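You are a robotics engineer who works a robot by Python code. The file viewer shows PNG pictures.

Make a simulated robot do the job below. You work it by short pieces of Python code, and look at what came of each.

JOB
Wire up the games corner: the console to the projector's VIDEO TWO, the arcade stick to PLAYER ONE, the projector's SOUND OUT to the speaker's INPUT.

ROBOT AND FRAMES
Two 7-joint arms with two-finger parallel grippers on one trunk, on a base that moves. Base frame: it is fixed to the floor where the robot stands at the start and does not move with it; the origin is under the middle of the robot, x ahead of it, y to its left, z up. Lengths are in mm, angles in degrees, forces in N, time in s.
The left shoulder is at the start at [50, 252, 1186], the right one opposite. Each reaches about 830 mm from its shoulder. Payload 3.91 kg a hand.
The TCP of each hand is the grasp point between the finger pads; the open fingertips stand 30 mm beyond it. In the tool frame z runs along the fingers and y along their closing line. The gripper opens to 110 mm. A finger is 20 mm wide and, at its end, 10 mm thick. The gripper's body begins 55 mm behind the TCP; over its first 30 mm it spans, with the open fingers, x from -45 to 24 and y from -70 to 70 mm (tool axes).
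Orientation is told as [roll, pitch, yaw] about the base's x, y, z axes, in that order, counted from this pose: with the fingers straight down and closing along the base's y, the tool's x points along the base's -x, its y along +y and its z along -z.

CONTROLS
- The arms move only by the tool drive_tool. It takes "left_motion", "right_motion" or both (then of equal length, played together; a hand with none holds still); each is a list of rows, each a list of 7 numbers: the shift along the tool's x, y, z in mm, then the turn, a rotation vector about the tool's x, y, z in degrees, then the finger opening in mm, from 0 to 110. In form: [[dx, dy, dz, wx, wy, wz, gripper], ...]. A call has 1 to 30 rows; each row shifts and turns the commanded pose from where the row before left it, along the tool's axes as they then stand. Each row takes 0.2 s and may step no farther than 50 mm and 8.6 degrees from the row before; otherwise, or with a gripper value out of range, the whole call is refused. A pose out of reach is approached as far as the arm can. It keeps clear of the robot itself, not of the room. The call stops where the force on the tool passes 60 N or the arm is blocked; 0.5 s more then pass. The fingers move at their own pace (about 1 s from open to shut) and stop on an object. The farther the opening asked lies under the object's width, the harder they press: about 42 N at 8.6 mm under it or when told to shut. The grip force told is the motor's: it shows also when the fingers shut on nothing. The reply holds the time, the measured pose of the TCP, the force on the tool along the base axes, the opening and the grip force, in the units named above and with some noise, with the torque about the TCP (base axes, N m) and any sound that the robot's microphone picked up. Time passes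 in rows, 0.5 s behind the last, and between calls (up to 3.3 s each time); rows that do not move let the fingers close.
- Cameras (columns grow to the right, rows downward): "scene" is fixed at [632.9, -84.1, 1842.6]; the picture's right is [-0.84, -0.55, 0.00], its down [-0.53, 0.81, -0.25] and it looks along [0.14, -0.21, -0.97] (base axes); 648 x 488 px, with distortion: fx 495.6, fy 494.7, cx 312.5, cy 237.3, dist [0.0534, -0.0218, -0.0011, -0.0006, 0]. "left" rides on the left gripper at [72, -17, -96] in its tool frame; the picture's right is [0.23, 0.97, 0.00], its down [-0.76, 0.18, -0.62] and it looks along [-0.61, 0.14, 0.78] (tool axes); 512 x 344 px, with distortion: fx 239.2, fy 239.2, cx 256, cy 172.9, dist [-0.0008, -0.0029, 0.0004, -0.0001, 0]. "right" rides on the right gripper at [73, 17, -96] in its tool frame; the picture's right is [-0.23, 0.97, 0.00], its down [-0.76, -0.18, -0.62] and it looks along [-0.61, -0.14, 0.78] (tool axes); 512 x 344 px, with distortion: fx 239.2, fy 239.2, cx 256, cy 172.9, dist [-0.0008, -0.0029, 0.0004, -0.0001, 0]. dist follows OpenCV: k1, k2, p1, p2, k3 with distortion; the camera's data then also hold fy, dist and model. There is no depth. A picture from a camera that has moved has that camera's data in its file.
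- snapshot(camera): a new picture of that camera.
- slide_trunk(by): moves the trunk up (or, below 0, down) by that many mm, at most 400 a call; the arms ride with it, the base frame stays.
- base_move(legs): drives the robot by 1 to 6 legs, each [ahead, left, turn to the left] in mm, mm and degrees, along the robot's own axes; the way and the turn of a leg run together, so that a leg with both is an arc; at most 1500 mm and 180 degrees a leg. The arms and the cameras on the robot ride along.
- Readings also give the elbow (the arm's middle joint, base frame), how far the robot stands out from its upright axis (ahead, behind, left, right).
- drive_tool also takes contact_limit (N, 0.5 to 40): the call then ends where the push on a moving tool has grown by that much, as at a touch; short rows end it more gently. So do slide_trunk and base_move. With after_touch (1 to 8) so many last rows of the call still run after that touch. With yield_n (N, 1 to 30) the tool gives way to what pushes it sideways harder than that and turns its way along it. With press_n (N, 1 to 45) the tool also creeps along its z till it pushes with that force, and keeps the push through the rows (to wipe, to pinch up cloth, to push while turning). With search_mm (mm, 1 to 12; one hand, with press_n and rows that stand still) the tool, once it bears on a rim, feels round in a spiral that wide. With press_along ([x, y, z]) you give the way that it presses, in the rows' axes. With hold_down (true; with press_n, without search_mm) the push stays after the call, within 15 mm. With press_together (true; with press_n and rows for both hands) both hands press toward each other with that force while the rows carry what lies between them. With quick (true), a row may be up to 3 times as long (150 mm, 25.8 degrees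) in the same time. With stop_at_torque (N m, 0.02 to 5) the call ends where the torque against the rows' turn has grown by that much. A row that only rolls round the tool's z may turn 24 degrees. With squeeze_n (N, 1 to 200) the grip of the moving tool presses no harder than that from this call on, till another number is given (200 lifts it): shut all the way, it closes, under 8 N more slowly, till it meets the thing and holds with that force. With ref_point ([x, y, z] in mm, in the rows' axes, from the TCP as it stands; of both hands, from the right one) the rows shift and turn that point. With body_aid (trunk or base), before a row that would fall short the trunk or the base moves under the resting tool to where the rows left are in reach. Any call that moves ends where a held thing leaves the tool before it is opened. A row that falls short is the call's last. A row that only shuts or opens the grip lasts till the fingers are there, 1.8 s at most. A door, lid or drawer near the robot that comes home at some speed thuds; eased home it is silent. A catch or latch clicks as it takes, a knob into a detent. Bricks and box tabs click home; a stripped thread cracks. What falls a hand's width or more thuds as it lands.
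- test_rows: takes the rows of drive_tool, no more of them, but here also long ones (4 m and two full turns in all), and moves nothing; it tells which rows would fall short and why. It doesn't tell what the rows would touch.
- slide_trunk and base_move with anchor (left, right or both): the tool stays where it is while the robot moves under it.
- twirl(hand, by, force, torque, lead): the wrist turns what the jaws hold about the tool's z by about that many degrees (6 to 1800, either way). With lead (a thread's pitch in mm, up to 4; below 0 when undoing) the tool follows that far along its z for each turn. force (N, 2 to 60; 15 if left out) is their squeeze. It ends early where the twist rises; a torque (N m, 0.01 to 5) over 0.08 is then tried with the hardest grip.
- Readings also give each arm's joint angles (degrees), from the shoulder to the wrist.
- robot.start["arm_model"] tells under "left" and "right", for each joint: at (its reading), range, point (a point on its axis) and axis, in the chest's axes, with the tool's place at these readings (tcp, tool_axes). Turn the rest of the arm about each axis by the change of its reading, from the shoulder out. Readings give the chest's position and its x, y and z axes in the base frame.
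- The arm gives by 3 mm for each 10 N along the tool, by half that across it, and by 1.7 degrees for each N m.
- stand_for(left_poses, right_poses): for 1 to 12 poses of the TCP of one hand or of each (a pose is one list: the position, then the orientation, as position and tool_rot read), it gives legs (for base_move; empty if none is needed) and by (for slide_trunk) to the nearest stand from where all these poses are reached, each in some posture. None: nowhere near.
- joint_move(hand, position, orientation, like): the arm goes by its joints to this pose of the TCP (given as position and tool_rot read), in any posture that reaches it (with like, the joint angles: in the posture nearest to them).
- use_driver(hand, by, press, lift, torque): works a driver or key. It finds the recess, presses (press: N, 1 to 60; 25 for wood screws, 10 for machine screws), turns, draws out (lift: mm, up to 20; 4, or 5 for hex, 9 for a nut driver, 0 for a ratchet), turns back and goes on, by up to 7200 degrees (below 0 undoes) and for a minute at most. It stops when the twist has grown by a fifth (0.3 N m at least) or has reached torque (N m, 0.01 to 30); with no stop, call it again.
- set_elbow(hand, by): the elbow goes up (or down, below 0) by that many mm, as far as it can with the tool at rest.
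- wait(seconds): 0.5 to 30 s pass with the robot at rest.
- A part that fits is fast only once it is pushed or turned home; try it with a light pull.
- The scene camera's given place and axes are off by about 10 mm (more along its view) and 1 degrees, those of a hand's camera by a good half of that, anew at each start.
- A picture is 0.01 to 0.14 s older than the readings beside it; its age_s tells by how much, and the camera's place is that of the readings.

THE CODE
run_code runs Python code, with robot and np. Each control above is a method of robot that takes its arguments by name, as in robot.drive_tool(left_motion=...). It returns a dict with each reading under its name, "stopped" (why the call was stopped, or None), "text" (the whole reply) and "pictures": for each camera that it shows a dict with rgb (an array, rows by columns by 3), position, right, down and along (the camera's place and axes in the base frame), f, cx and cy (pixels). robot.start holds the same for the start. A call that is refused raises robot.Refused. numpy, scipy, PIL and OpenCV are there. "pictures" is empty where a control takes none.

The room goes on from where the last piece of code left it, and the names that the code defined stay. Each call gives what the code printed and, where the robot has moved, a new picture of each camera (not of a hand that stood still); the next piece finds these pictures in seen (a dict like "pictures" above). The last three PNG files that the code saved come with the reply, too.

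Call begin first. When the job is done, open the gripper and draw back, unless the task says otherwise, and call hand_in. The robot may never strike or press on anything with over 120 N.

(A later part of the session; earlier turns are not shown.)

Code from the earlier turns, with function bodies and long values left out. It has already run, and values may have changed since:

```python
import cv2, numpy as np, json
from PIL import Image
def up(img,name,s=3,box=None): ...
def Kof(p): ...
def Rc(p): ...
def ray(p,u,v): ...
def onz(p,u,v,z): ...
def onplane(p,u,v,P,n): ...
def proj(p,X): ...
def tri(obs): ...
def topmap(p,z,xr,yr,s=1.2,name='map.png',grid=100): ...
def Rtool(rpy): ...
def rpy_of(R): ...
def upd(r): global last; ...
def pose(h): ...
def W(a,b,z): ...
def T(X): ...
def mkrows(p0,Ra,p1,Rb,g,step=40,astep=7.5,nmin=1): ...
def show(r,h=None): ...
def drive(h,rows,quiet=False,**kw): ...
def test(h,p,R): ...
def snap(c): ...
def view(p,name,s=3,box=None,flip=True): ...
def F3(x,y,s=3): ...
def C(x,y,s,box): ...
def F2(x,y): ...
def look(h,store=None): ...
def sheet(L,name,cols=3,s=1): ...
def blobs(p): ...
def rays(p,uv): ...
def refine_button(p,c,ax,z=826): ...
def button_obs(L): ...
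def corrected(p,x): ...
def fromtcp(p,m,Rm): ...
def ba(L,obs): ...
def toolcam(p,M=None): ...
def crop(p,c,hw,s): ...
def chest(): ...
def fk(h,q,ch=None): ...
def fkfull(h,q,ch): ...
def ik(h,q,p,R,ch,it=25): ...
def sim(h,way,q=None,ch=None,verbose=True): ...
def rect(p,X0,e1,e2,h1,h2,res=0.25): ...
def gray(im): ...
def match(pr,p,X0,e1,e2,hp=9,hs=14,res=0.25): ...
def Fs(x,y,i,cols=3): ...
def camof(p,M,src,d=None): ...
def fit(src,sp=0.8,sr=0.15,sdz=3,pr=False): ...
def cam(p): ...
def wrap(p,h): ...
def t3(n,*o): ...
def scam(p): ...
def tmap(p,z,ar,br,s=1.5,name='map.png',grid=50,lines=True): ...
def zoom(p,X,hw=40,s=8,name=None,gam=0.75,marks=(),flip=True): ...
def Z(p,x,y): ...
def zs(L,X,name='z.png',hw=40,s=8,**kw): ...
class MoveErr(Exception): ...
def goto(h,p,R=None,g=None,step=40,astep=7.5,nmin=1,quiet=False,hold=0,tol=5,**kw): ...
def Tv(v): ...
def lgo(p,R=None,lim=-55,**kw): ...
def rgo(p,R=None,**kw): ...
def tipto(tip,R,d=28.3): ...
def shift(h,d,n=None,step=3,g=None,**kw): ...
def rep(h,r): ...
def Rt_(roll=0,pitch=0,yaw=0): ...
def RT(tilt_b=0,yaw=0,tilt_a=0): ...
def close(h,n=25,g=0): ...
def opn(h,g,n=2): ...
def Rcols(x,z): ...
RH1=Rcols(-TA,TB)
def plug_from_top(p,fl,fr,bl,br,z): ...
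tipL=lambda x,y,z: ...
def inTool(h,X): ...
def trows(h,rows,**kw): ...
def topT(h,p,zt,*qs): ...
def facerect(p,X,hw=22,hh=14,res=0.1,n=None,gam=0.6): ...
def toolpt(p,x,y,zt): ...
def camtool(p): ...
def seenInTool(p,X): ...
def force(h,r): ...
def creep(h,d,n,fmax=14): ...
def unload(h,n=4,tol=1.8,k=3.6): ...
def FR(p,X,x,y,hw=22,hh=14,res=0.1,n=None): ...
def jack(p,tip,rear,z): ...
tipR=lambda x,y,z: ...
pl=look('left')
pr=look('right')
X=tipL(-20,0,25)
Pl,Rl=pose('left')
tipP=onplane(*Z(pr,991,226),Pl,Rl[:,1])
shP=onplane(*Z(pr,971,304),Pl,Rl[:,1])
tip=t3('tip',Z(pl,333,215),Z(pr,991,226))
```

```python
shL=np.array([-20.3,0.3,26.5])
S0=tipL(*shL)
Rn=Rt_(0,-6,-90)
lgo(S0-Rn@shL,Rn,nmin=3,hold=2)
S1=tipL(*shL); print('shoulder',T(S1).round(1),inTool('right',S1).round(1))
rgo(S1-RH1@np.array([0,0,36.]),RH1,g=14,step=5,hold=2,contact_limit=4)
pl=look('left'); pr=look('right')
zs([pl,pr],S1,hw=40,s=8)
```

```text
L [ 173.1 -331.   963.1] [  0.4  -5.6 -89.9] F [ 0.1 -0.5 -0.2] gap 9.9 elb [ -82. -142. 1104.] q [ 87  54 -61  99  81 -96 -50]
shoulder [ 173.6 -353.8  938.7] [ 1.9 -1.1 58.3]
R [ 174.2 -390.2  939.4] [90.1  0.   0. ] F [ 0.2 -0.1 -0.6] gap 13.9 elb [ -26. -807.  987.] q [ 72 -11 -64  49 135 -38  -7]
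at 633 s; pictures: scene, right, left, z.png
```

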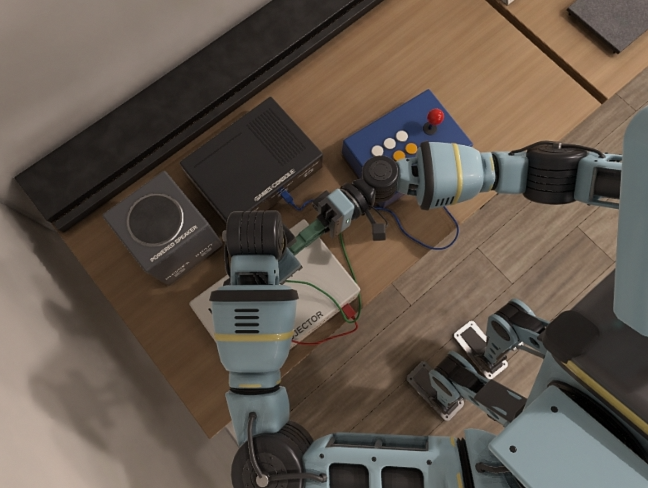

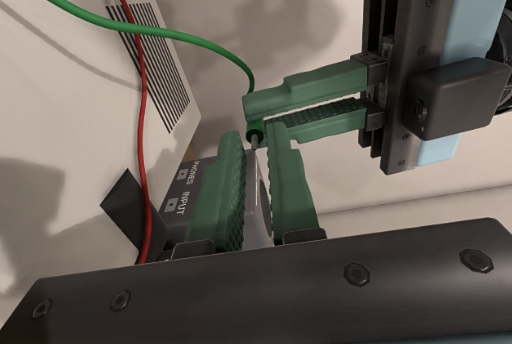

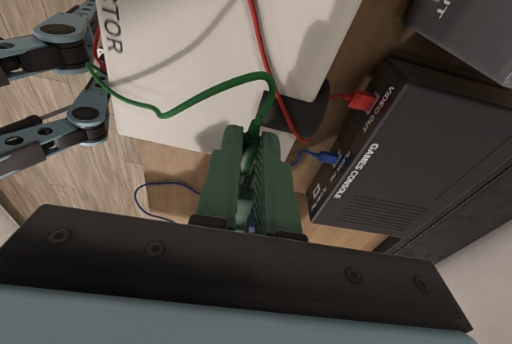

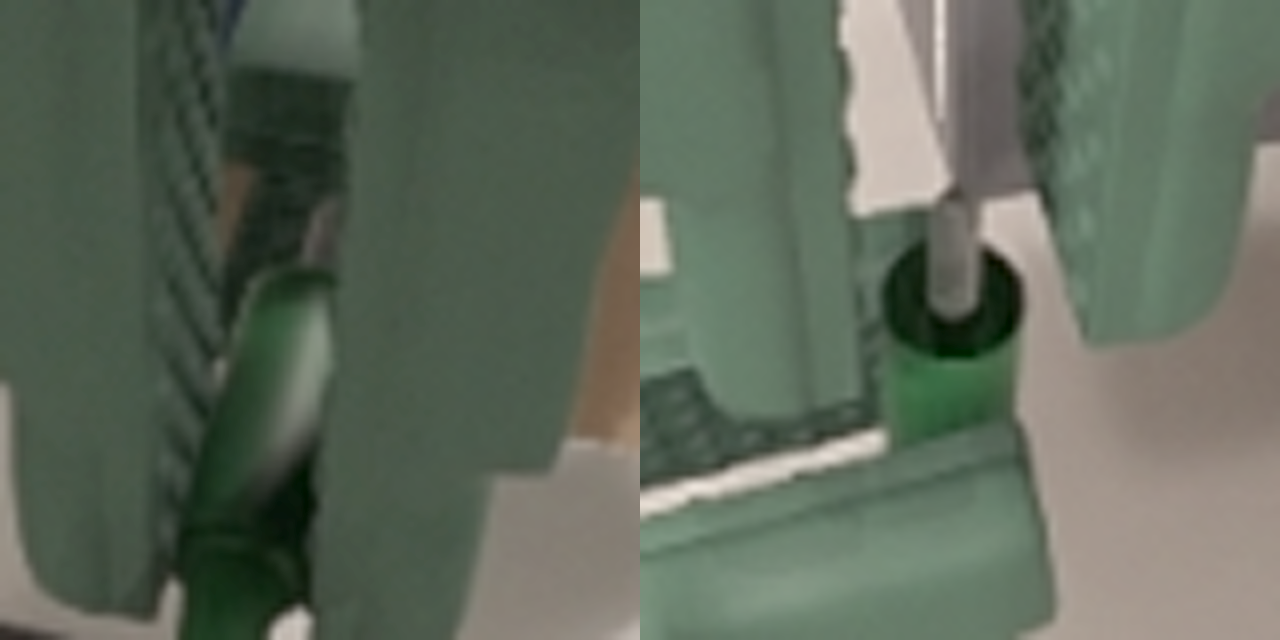

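```python
Pl,Rl=pose('left')
shP=onplane(*Z(pr,954,297),Pl+Rl[:,1]*0.3,Rl[:,1]);tipP=onplane(*Z(pr,955,205),Pl+Rl[:,1]*0.3,Rl[:,1])
print(inTool('right',shP).round(1),inTool('right',tipP).round(1),inTool('left',shP).round(1))
e=inTool('right',shP)
dz=e[2]-30.8
trows('right',[[0,e[1]/4,dz/4,0,0,0,14]]*4+[[0,0,0,0,0,0,14]]*2,contact_limit=3)
pr=look('right');a=zoom(pr,shP,40,8)
close('right',30)
rep('left',robot.wait(seconds=0.5))
pr2=look('right');b=zoom(pr2,shP,40,8);Image.fromarray(np.hstack([a,b])).save('z.png')
```

```text
[ 0.7 -0.4 32.9] [ 0.7 -0.4 20.7] [-23.7   0.3  26.4]
R [ 173.9 -388.1  936.9] [90.1  0.   0. ] F [-0.1  0.3  0.3] M [ 0.   -0.01 -0.01] gap 13.9 0.0
R [ 173.9 -388.2  936.9] [90.1  0.   0. ] F [-0.1  0.1 -0.1] M [ 0.07 -0.02  0.02] gap 2.0 26.5
L [ 173.2 -330.9  963. ] [ -0.1  -6.1 -89.8] F [-0.1  0.1 -0.3] M [-0.04 -0.    0.05] gap 9.9 21.3
at 636 s; pictures: scene, right, z.png
```

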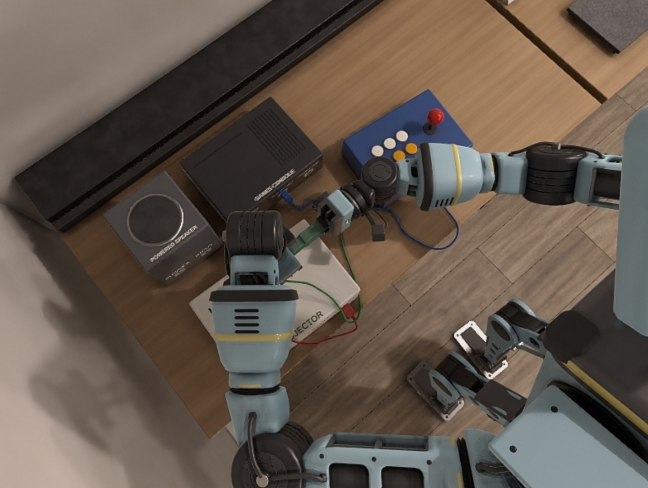

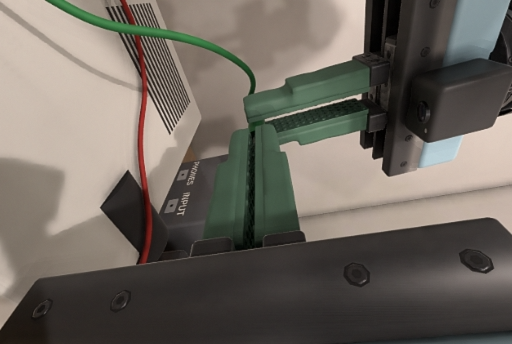

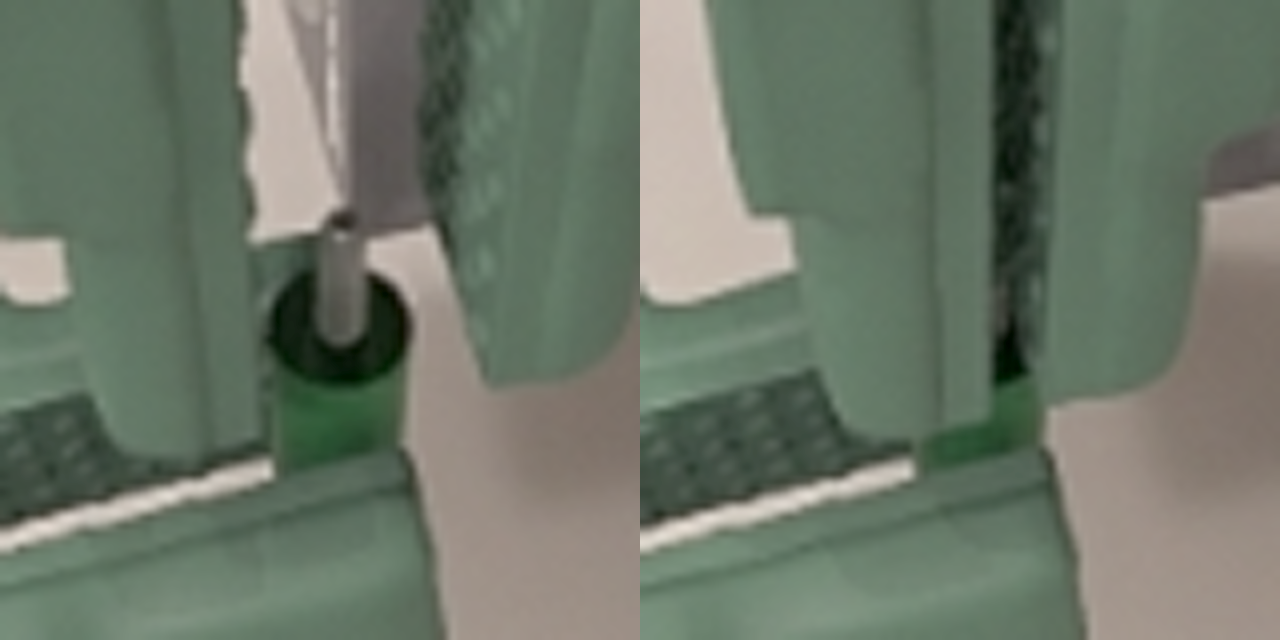

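```python
opn('left',26,3)
pl=look('left'); pr=look('right')
S1=tipR(0.7,0,33)
zs([pl,pr],S1,hw=40,s=8)
```

```text
L [ 173.2 -330.9  963. ] [ -0.1  -6.1 -89.8] F [ 0.2 -0.2  0. ] M [-0.01  0.02  0.01] gap 25.9 0.1
at 637 s; pictures: scene, left, z.png
```

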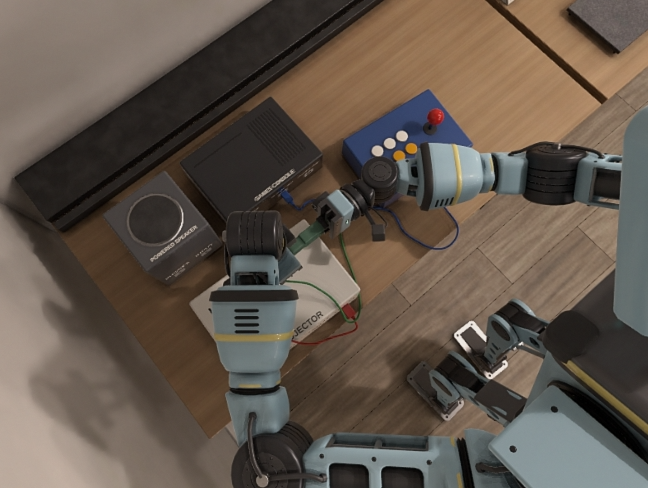

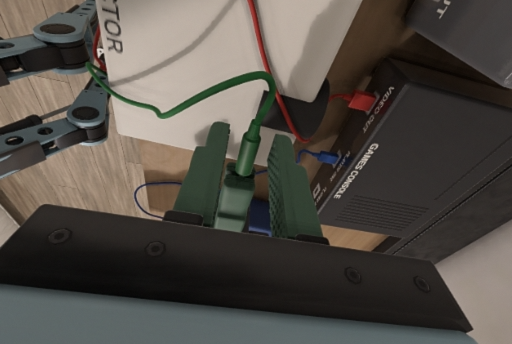

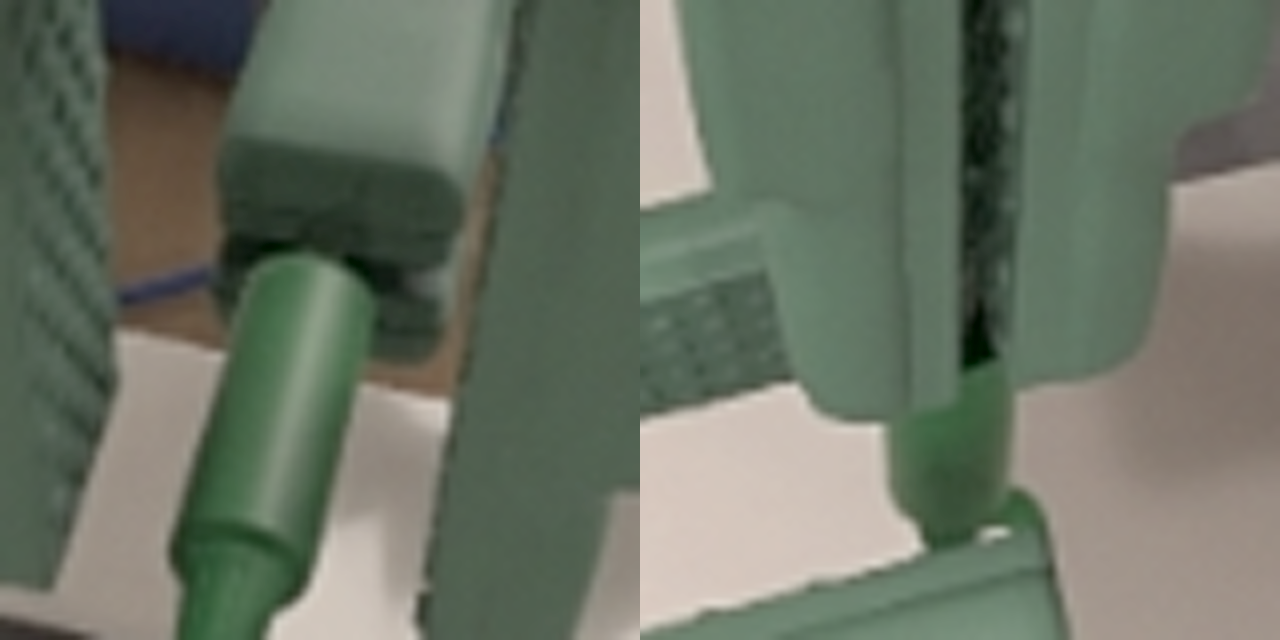

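```python
Pr,Rr=pose('right')
# axis lies in the right hand's closing plane
n=Rr[:,1]
rear=onplane(*Z(pl,241,560),Pr,n); sh=onplane(*Z(pl,312,298),Pr,n)
print('rear',inTool('right',rear).round(1),inTool('left',rear).round(1),'sh',inTool('right',sh).round(1),inTool('left',sh).round(1),np.linalg.norm(rear-sh))
rear2=t3('rear',Z(pl,241,560),Z(pr,948,480));print(inTool('left',rear2).round(1),inTool('right',rear2).round(1))
S1=tipL(-21,0.3,26.5)
Rn=Rt_(0,-19,-90)
lgo(S1-Rn@np.array([-22.2,0,32.2]),Rn,nmin=4,hold=2,contact_limit=3)
pl=look('left'); pr=look('right')
zs([pl,pr],S1,hw=40,s=8)
```

```text
rear [-0.1 -0.  59.1] [ 4.7  1.  25.5] sh [-0.2 -0.  31.4] [-22.9   1.   28.5] 27.738321689781003
rear [ 173.7 -328.4  937.7] [0.4, 0.4]
[ 5.2  0.6 24.9] [ 0.3  0.6 59.7]
L [ 175.5 -321.8  961.7] [  0.2 -18.8 -89.8] F [-0.4 -0.1 -0.7] gap 25.9 elb [ -98. -129. 1099.] q [ 83  58 -56  95  91 -89 -58]
at 639 s; pictures: scene, left, z.png
```

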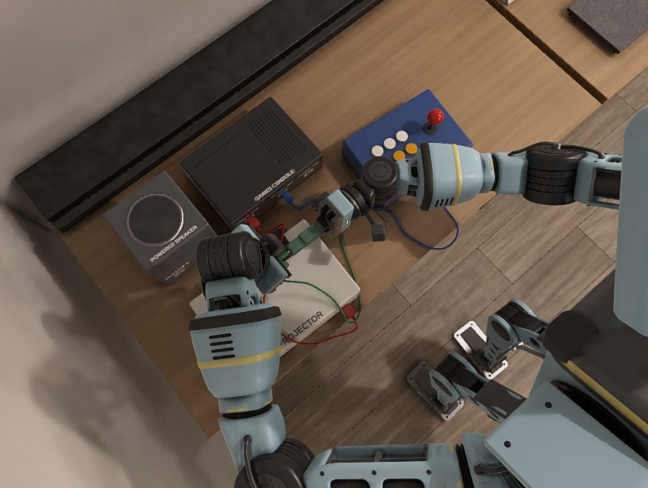

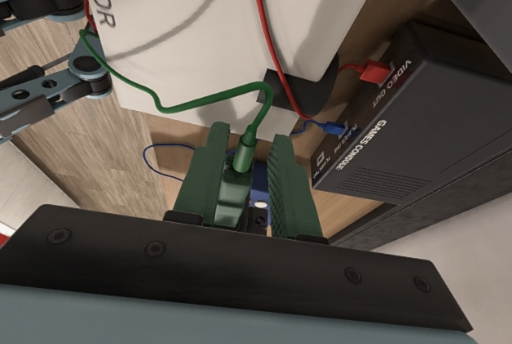

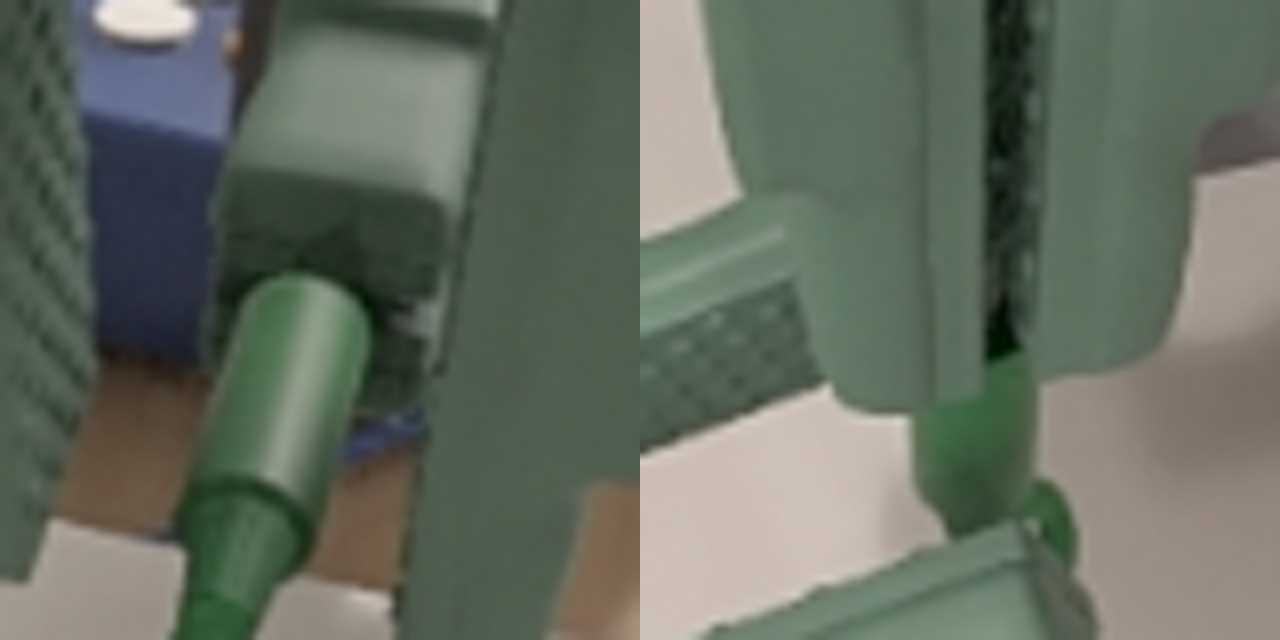

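```python
rear2=t3('rear',Z(pl,244,527),Z(pr,972,474));eL=inTool('left',rear2);print(eL.round(1),inTool('right',rear2).round(1))
sh=onplane(*Z(pl,303,325),Pr+n*0.3,n);print('sh',inTool('left',sh).round(1),inTool('right',sh).round(1))
want=np.array([4.8,0,22.3])
d=eL-want;print(d.round(1))
trows('left',[list(d/2)+[0,0,0,18]]*2+[[0,0,0,0,0,0,18]]*2,contact_limit=3)
pl=look('left'); pr=look('right')
zs([pl,pr],S1,hw=40,s=8)
print(inTool('left',rear2).round(1))
```

```text
rear [ 174.1 -327.   937.5] [0.2, 0.2]
[ 2.9 -1.5 24.5] [-0.   0.4 61.2]
sh [-23.4  -1.2  33.7] [-0.4  0.3 33.3]
[-1.9 -1.5  2.2]
L [ 174.7 -324.9  960.7] [  0.2 -18.9 -90.4] F [-0.1 -0.3 -0.2] M [ 0.   -0.01 -0.01] gap 17.6 0.0
[ 5.5 -0.6 22.6]
at 640 s; pictures: scene, left, z.png
```

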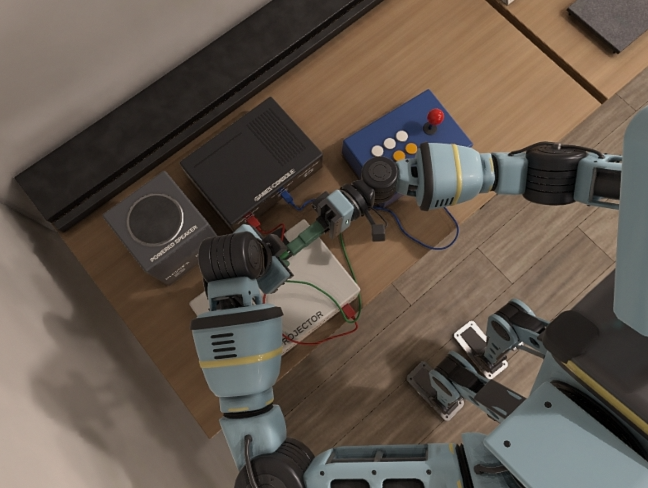

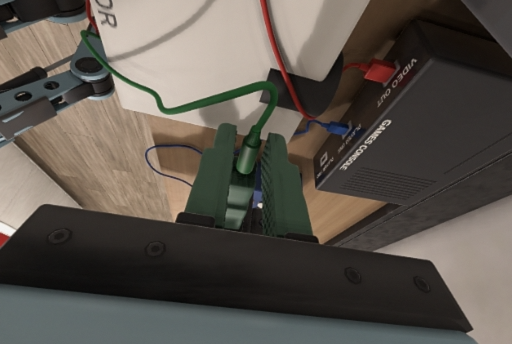

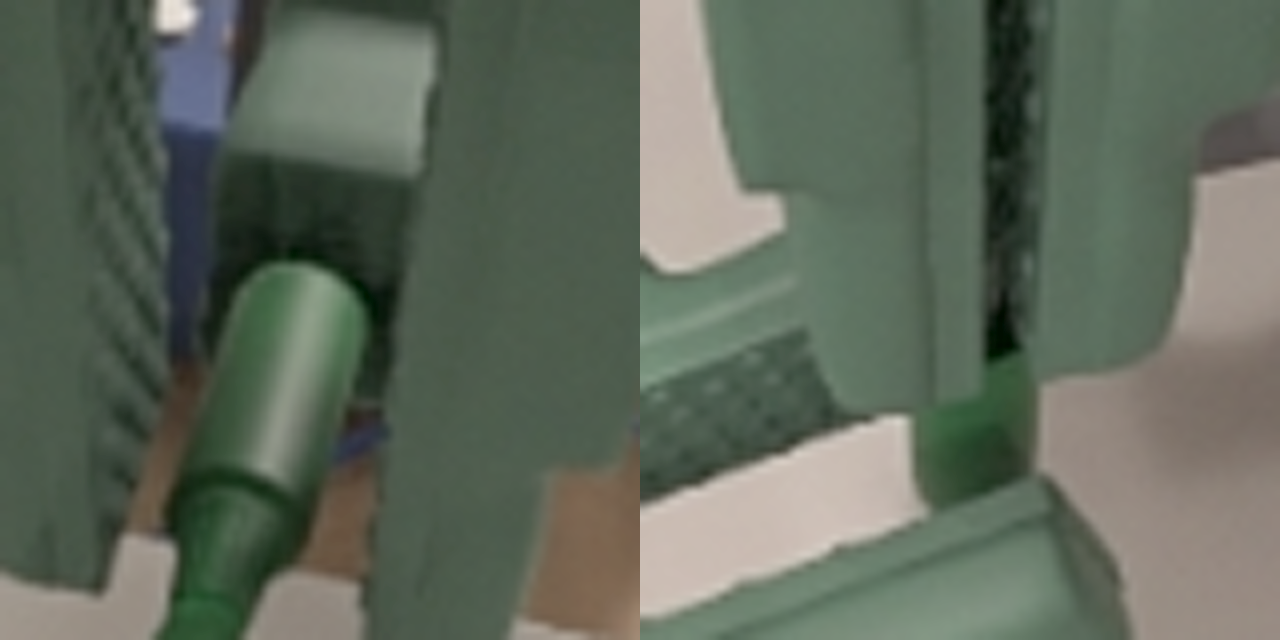

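```python
close('left',45)
opn('right',20,3)
trows('right',[[0,0,-5,0,0,0,20]]*4+[[0,0,0,0,0,0,20]]*2,contact_limit=4)
pl=look('left'); pr=look('right')
zs([pl,pr],tipL(-24,0,33),hw=32,s=10)
```

```text
L [ 174.8 -324.8  960.7] [  0.3 -18.9 -90.2] F [ 0.6  0.1 -0. ] M [-0.    0.01  0.08] gap 9.6 42.3
R [ 173.8 -388.2  936.9] [90.1  0.   0. ] F [-0.4  0.1  0. ] M [ 0.01  0.   -0.02] gap 20.0 0.1
R [ 173.6 -407.4  939.4] [90.1  0.   0. ] F [-0.  -0.3 -0.2] M [0.03 0.01 0.  ] gap 20.0 0.1
at 643 s; pictures: scene, right, left, z.png
```

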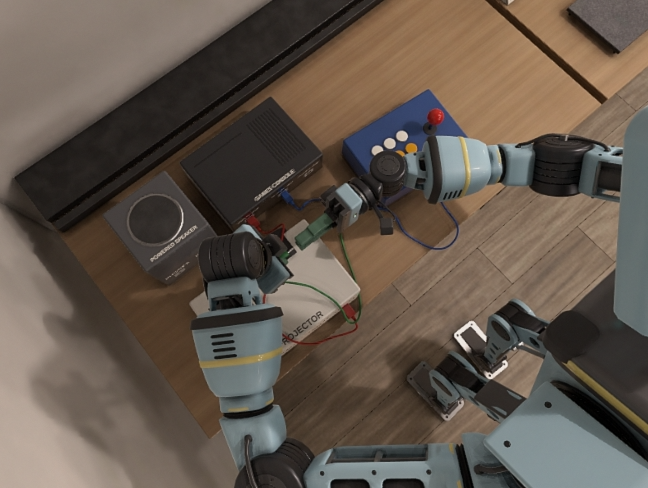

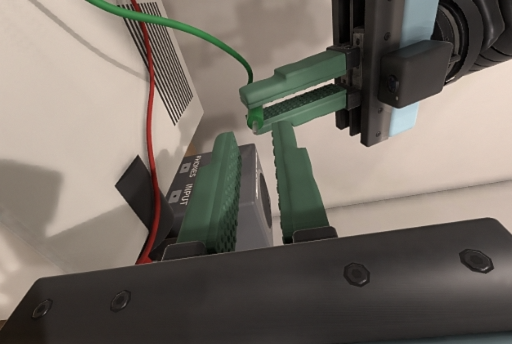

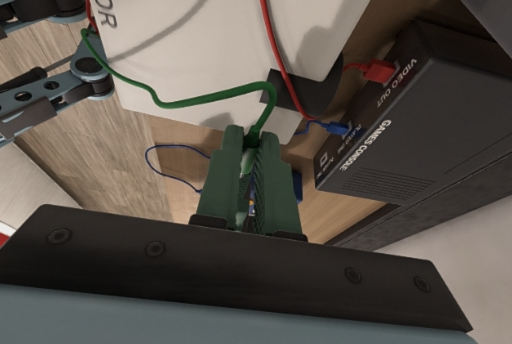

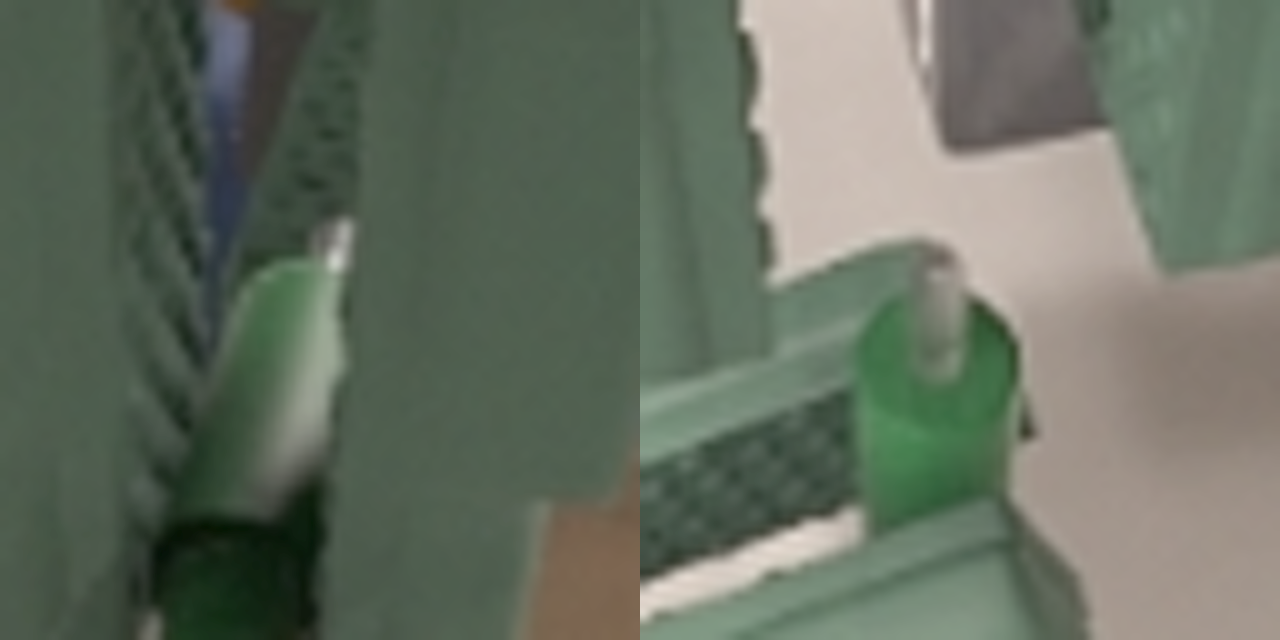

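```python
Pl,Rl=pose('left')
tipP=onplane(*Z(pr,940,264),Pl,Rl[:,1]); shP=onplane(*Z(pr,937,360),Pl,Rl[:,1])
print('plane',inTool('left',tipP).round(1),inTool('left',shP).round(1),np.linalg.norm(tipP-shP))
tip=t3('tip',Z(pl,336,234),Z(pr,940,264));print(inTool('left',tip).round(1),inTool('right',tip).round(1))
sh=t3('sh',Z(pl,305,322),Z(pr,937,360));print(inTool('left',sh).round(1),inTool('right',sh).round(1))
plG=pl
rgo(W(175,-520,955),RH1,step=20)
pl=look('left');pr=look('right')
zs([pl,pr],tipL(-24,0,33),hw=32,s=10)
sim('left',[(W(190,-290,960),Rt_(0,-19,-45)),(W(230,-240,940),Rt_(0,-19,0)),(W(268,-236,880),Rt_(0,-19,0)),(W(270,-236,800),Rt_(0,-19,0)),(W(292,-236,800),Rt_(0,-19,0))])
```

```text
plane [-31.5   0.   34.4] [-19.5  -0.   30.1] 12.809246312850622
tip [ 174.6 -366.2  938.5] [0.4, 0.4]
[-32.1   0.1  34.3] [-1.1 -1.  41.1]
sh [ 174.6 -353.9  938.8] [0.6, 0.6]
[-20.6   0.   30. ] [-1.1 -0.7 53.5]
R [ 175.  -519.9  953.9] [90.1  0.1 -0.1] F [-0.4  0.4  0.5] gap 20.0 elb [ -22. -944.  972.] q [ 71  12 -66  75 138 -36   0]
sim [ 190. -290.  960.] q [ 79.  64. -55. 101.  82. -79. -13.] elbow [-129. -110. 1105.] max b -110 min z 1099 err 0.0
sim [ 230. -240.  940.] q [ 79.  61. -56.  94.  66. -79.  29.] elbow [-115. -120. 1096.] max b -110 min z 1096 err 0.0
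sim [ 268. -236.  880.] q [ 78.  53. -58.  81.  63. -72.  23.] elbow [ -89. -147. 1071.] max b -132 min z 1071 err 0.0
sim [ 270. -236.  800.] q [ 72.  49. -60.  72.  60. -63.  21.] elbow [ -86. -165. 1040.] max b -152 min z 1040 err 0.0
sim [ 292. -236.  800.] q [ 75.  45. -60.  65.  60. -63.  17.] elbow [ -68. -182. 1040.] max b -182 min z 1040 err 0.0
at 645 s; pictures: scene, right, z.png
```

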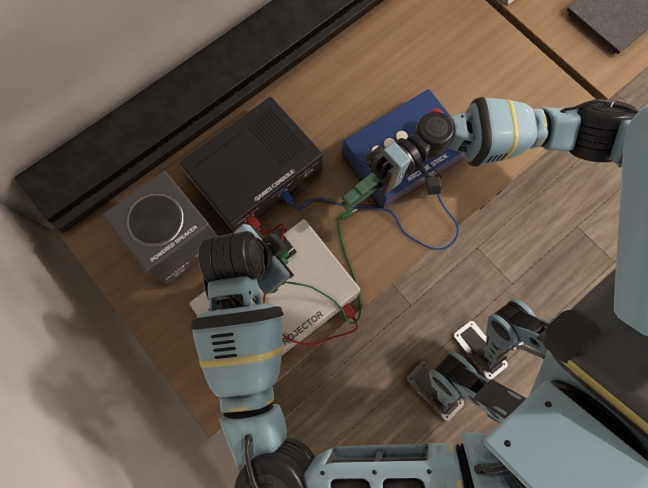

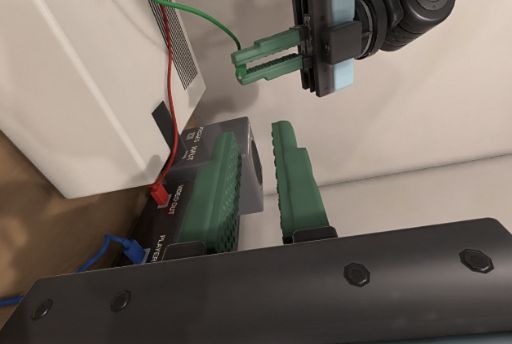

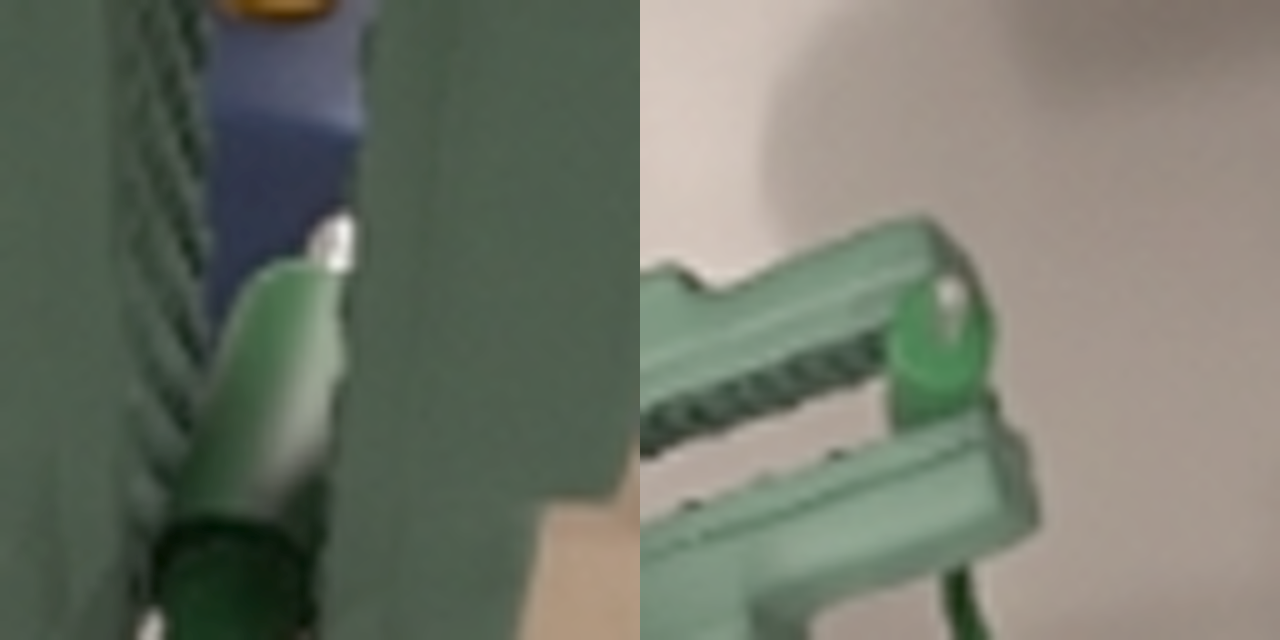

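```python
TIP1=np.array([-33.7,0.1,34.9]); SH1=np.array([-20.6,0,30.0])
lgo(W(185,-290,960),Rt_(0,-19,-45),step=15,astep=5)
lgo(W(215,-240,925),Rt_(0,-19,0),step=15,astep=5,hold=2)
A=[];B=[]
pl=look('left',A);pr=look('right',B)
view(pl,'l.png',s=2.5)
im=np.ascontiguousarray(np.rot90(pr['rgb'],1));up(im,'r.png',2.2)
```

```text
L [ 184.2 -290.8  960.8] [  0.1 -18.8 -44.8] F [-0.1  0.8  0.4] gap 9.5 elb [-132. -105. 1106.] q [ 79  64 -55 102  82 -79 -12]
L [ 213.7 -239.3  925.3] [ -0.3 -19.   -0.2] F [ 0.  -0.1  0. ] gap 9.5 elb [-130. -114. 1095.] q [ 77  63 -57  97  66 -76  30]
at 649 s; pictures: scene, left, l.png, r.png
```

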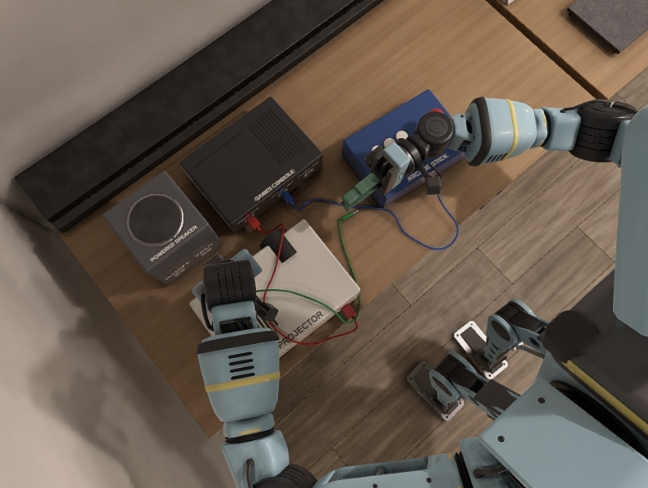

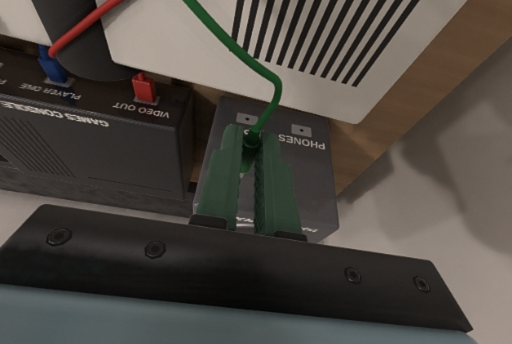

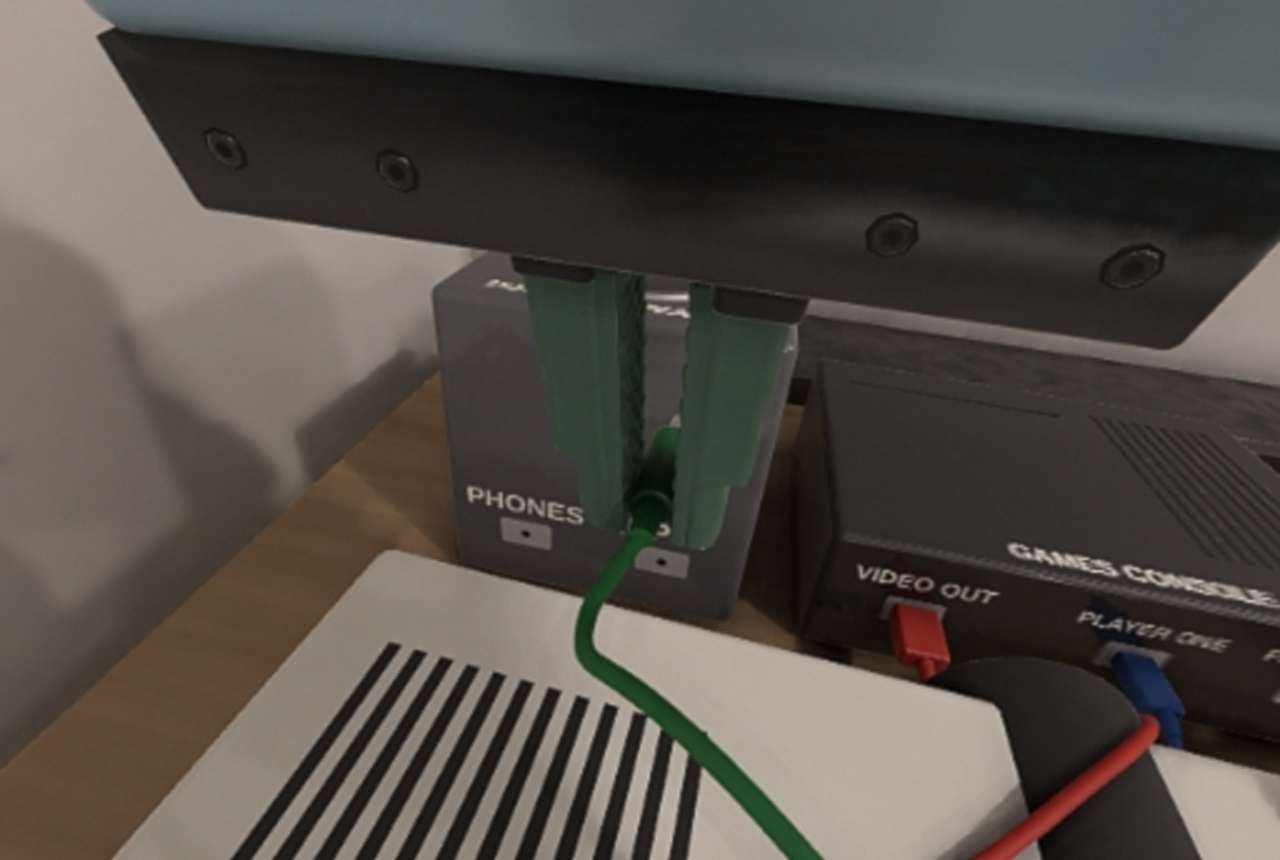

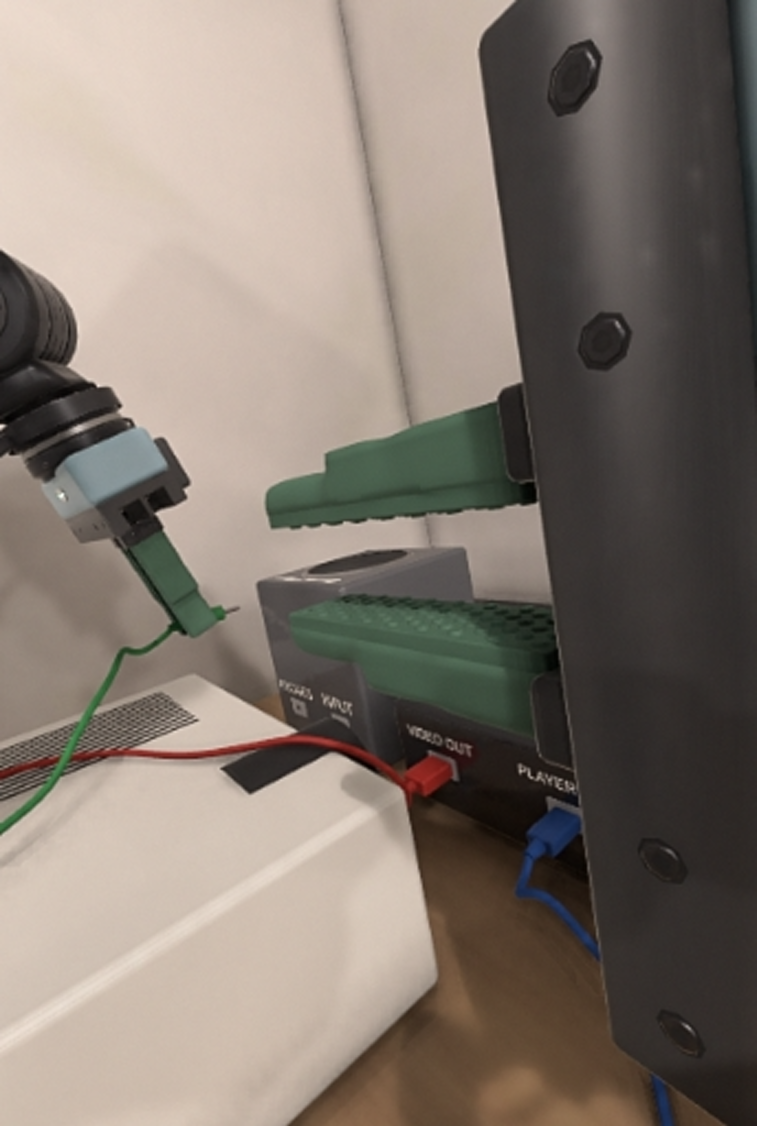

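```python
lgo(W(262,-246,885),Rt_(0,-19,0),step=10,hold=2,contact_limit=4)
pl=look('left',A);pr=look('right',B)
lgo(W(268,-262,850),Rt_(0,-19,0),step=8,hold=2,contact_limit=4)
pl=look('left',A);pr=look('right',B)
IN=W(323,-236,777)
Image.fromarray(np.hstack([facerect(p,IN) for p in A])).save('f.png')
view(pl,'l.png',s=2.5)
im=np.ascontiguousarray(np.rot90(pr['rgb'],1));up(im,'r.png',2.2)
```

```text
L [ 263.4 -247.5  885.5] [  0.2 -19.4   0.1] F [-0.1  0.1  0.4] gap 9.5 elb [ -92. -147. 1072.] q [ 78  54 -59  84  62 -73  26]
L [ 267.4 -261.7  849.3] [  0.2 -18.8  -0.1] F [-0.4 -0.   0.8] gap 9.5 elb [ -82. -159. 1058.] q [ 76  50 -60  80  59 -70  26]
at 655 s; pictures: scene, left, f.png, l.png, r.png
```

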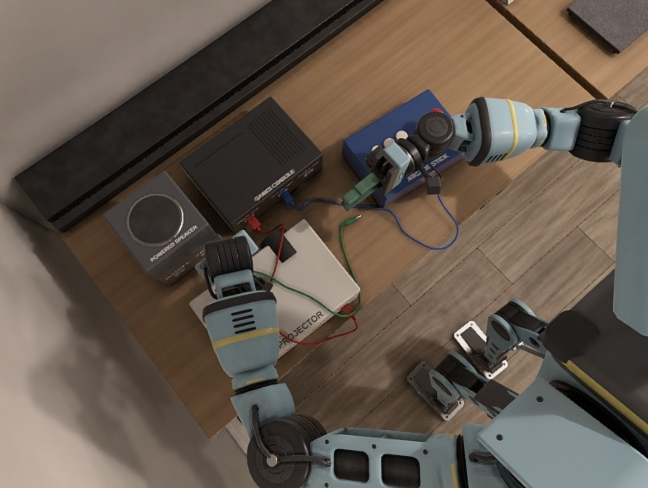

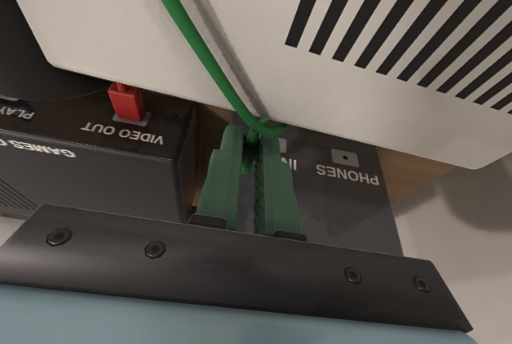

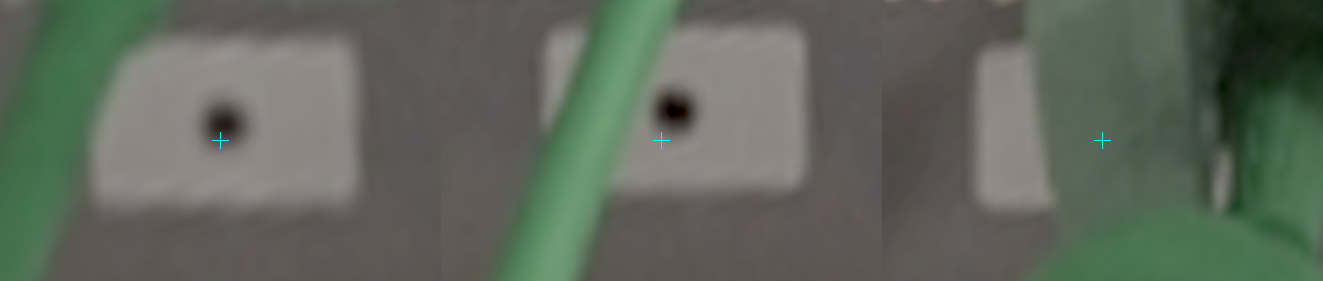

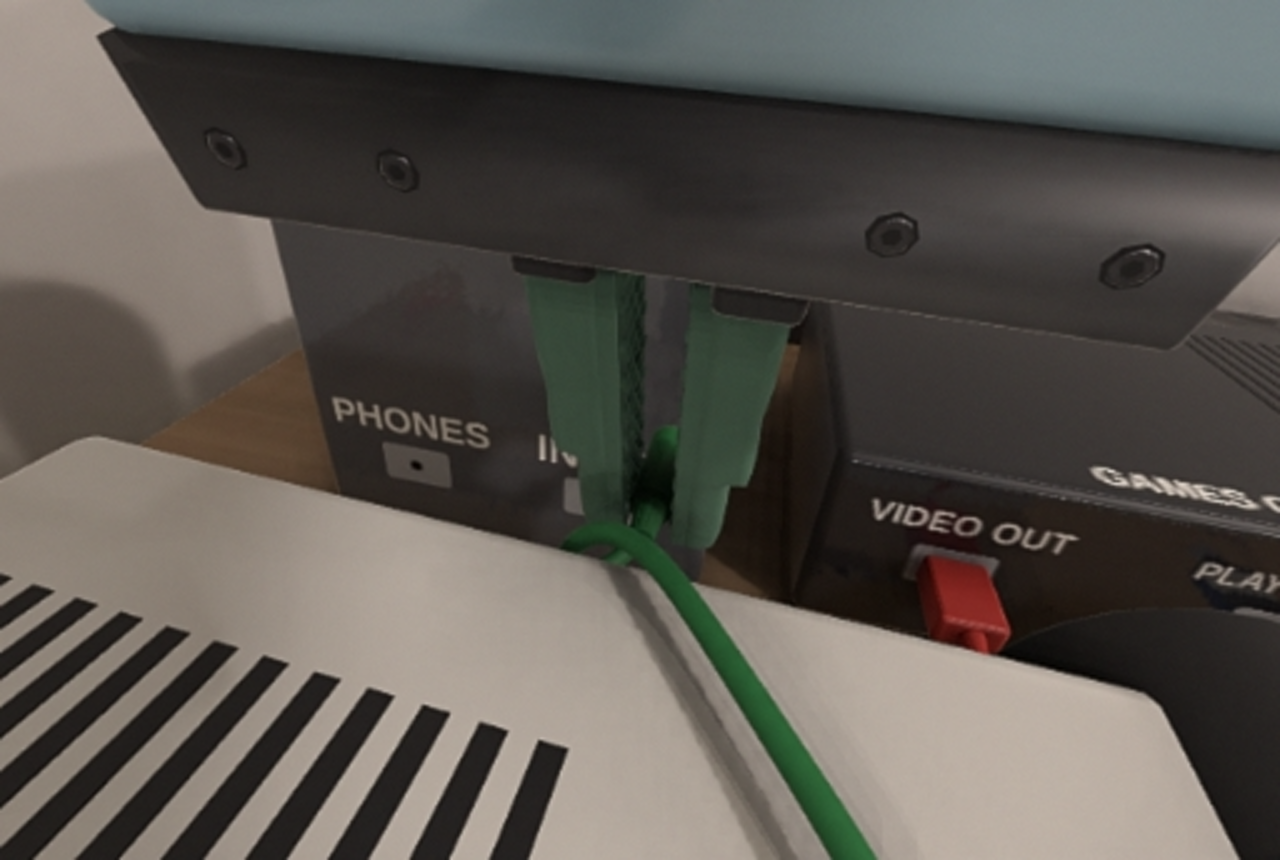

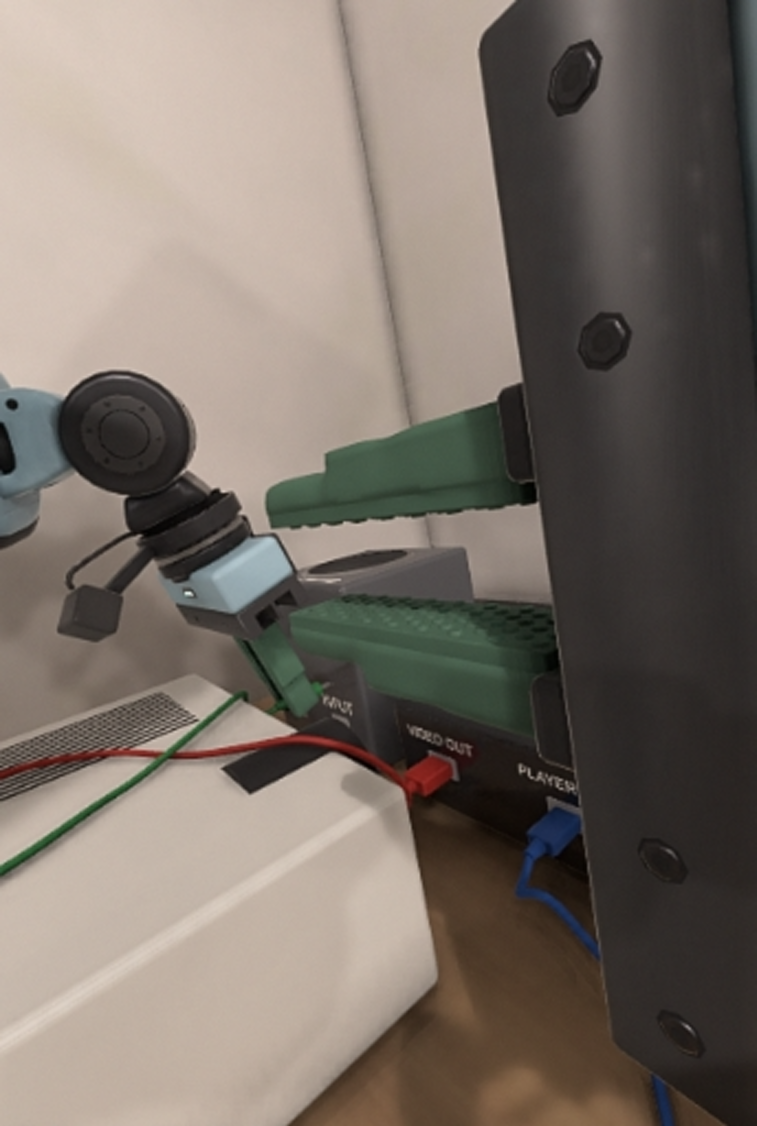

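```python
def VF(p,x,y,s=2.5): return (cam(p),511-((x+.5)/s-.5),343-((y+.5)/s-.5))
def VR(p,x,y,s=2.2): return (cam(p),511-((y+.5)/s-.5),((x+.5)/s-.5))
for q in [(100,437),(340,493),(700,583),(1145,692)]: print('edge',T(onz(*VF(A[2],*q),841.5)).round(1))
for q in [(390,550),(700,626),(995,705)]: print('edge0',T(onz(*VF(A[0],*q),841.5)).round(1))
t3('corner L',VF(A[2],92,437),VF(A[0],388,550))
IN2=t3('INPUT',FR(A[0],IN,224,124),FR(A[1],IN,675,111))
PH=W(323,-166,778)
Image.fromarray(np.hstack([facerect(p,PH) for p in A])).save('f.png')
Pl,Rl=pose('left')
for yy in (-5,-17,-32):
    X=onplane(*VR(B[2],97,642),Pl+Rl[:,1]*yy,Rl[:,1]);print(yy,'housing',inTool('left',X).round(1),T(X).round(1))
X=onplane(*VR(B[2],240,638),Pl+Rl[:,1]*-70,Rl[:,1]);print('body',inTool('left',X).round(1),T(X).round(1))
zs([B[2]],tipL(30,-17,-60),hw=75,s=6,name='z.png')
```

```text
edge [ 239.1 -153.6  841.5]
edge [ 238.3 -207.7  841.5]
edge [ 235.9 -276.   841.5]
edge [ 233.9 -343.   841.5]
edge0 [ 238.9 -151.7  841.5]
edge0 [ 237.3 -257.7  841.5]
edge0 [ 233.5 -344.   841.5]
corner L [ 239.8 -150.2  840.2] [0.0, 0.0]
INPUT [ 339.2 -235.1  762.5] [0.2, 0.2]
-5 housing [ 84.7  -5.  -94.8] [ 156.6 -266.8  911.8]
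-17 housing [ 85.7 -17.  -97.4] [ 154.8 -278.8  913.8]
-32 housing [  87.   -32.  -100.6] [ 152.5 -293.8  916.4]
body [ 32.  -70.  -67.1] [ 215.4 -331.8  902.3]
at 655 s; pictures: f.png, z.png
```

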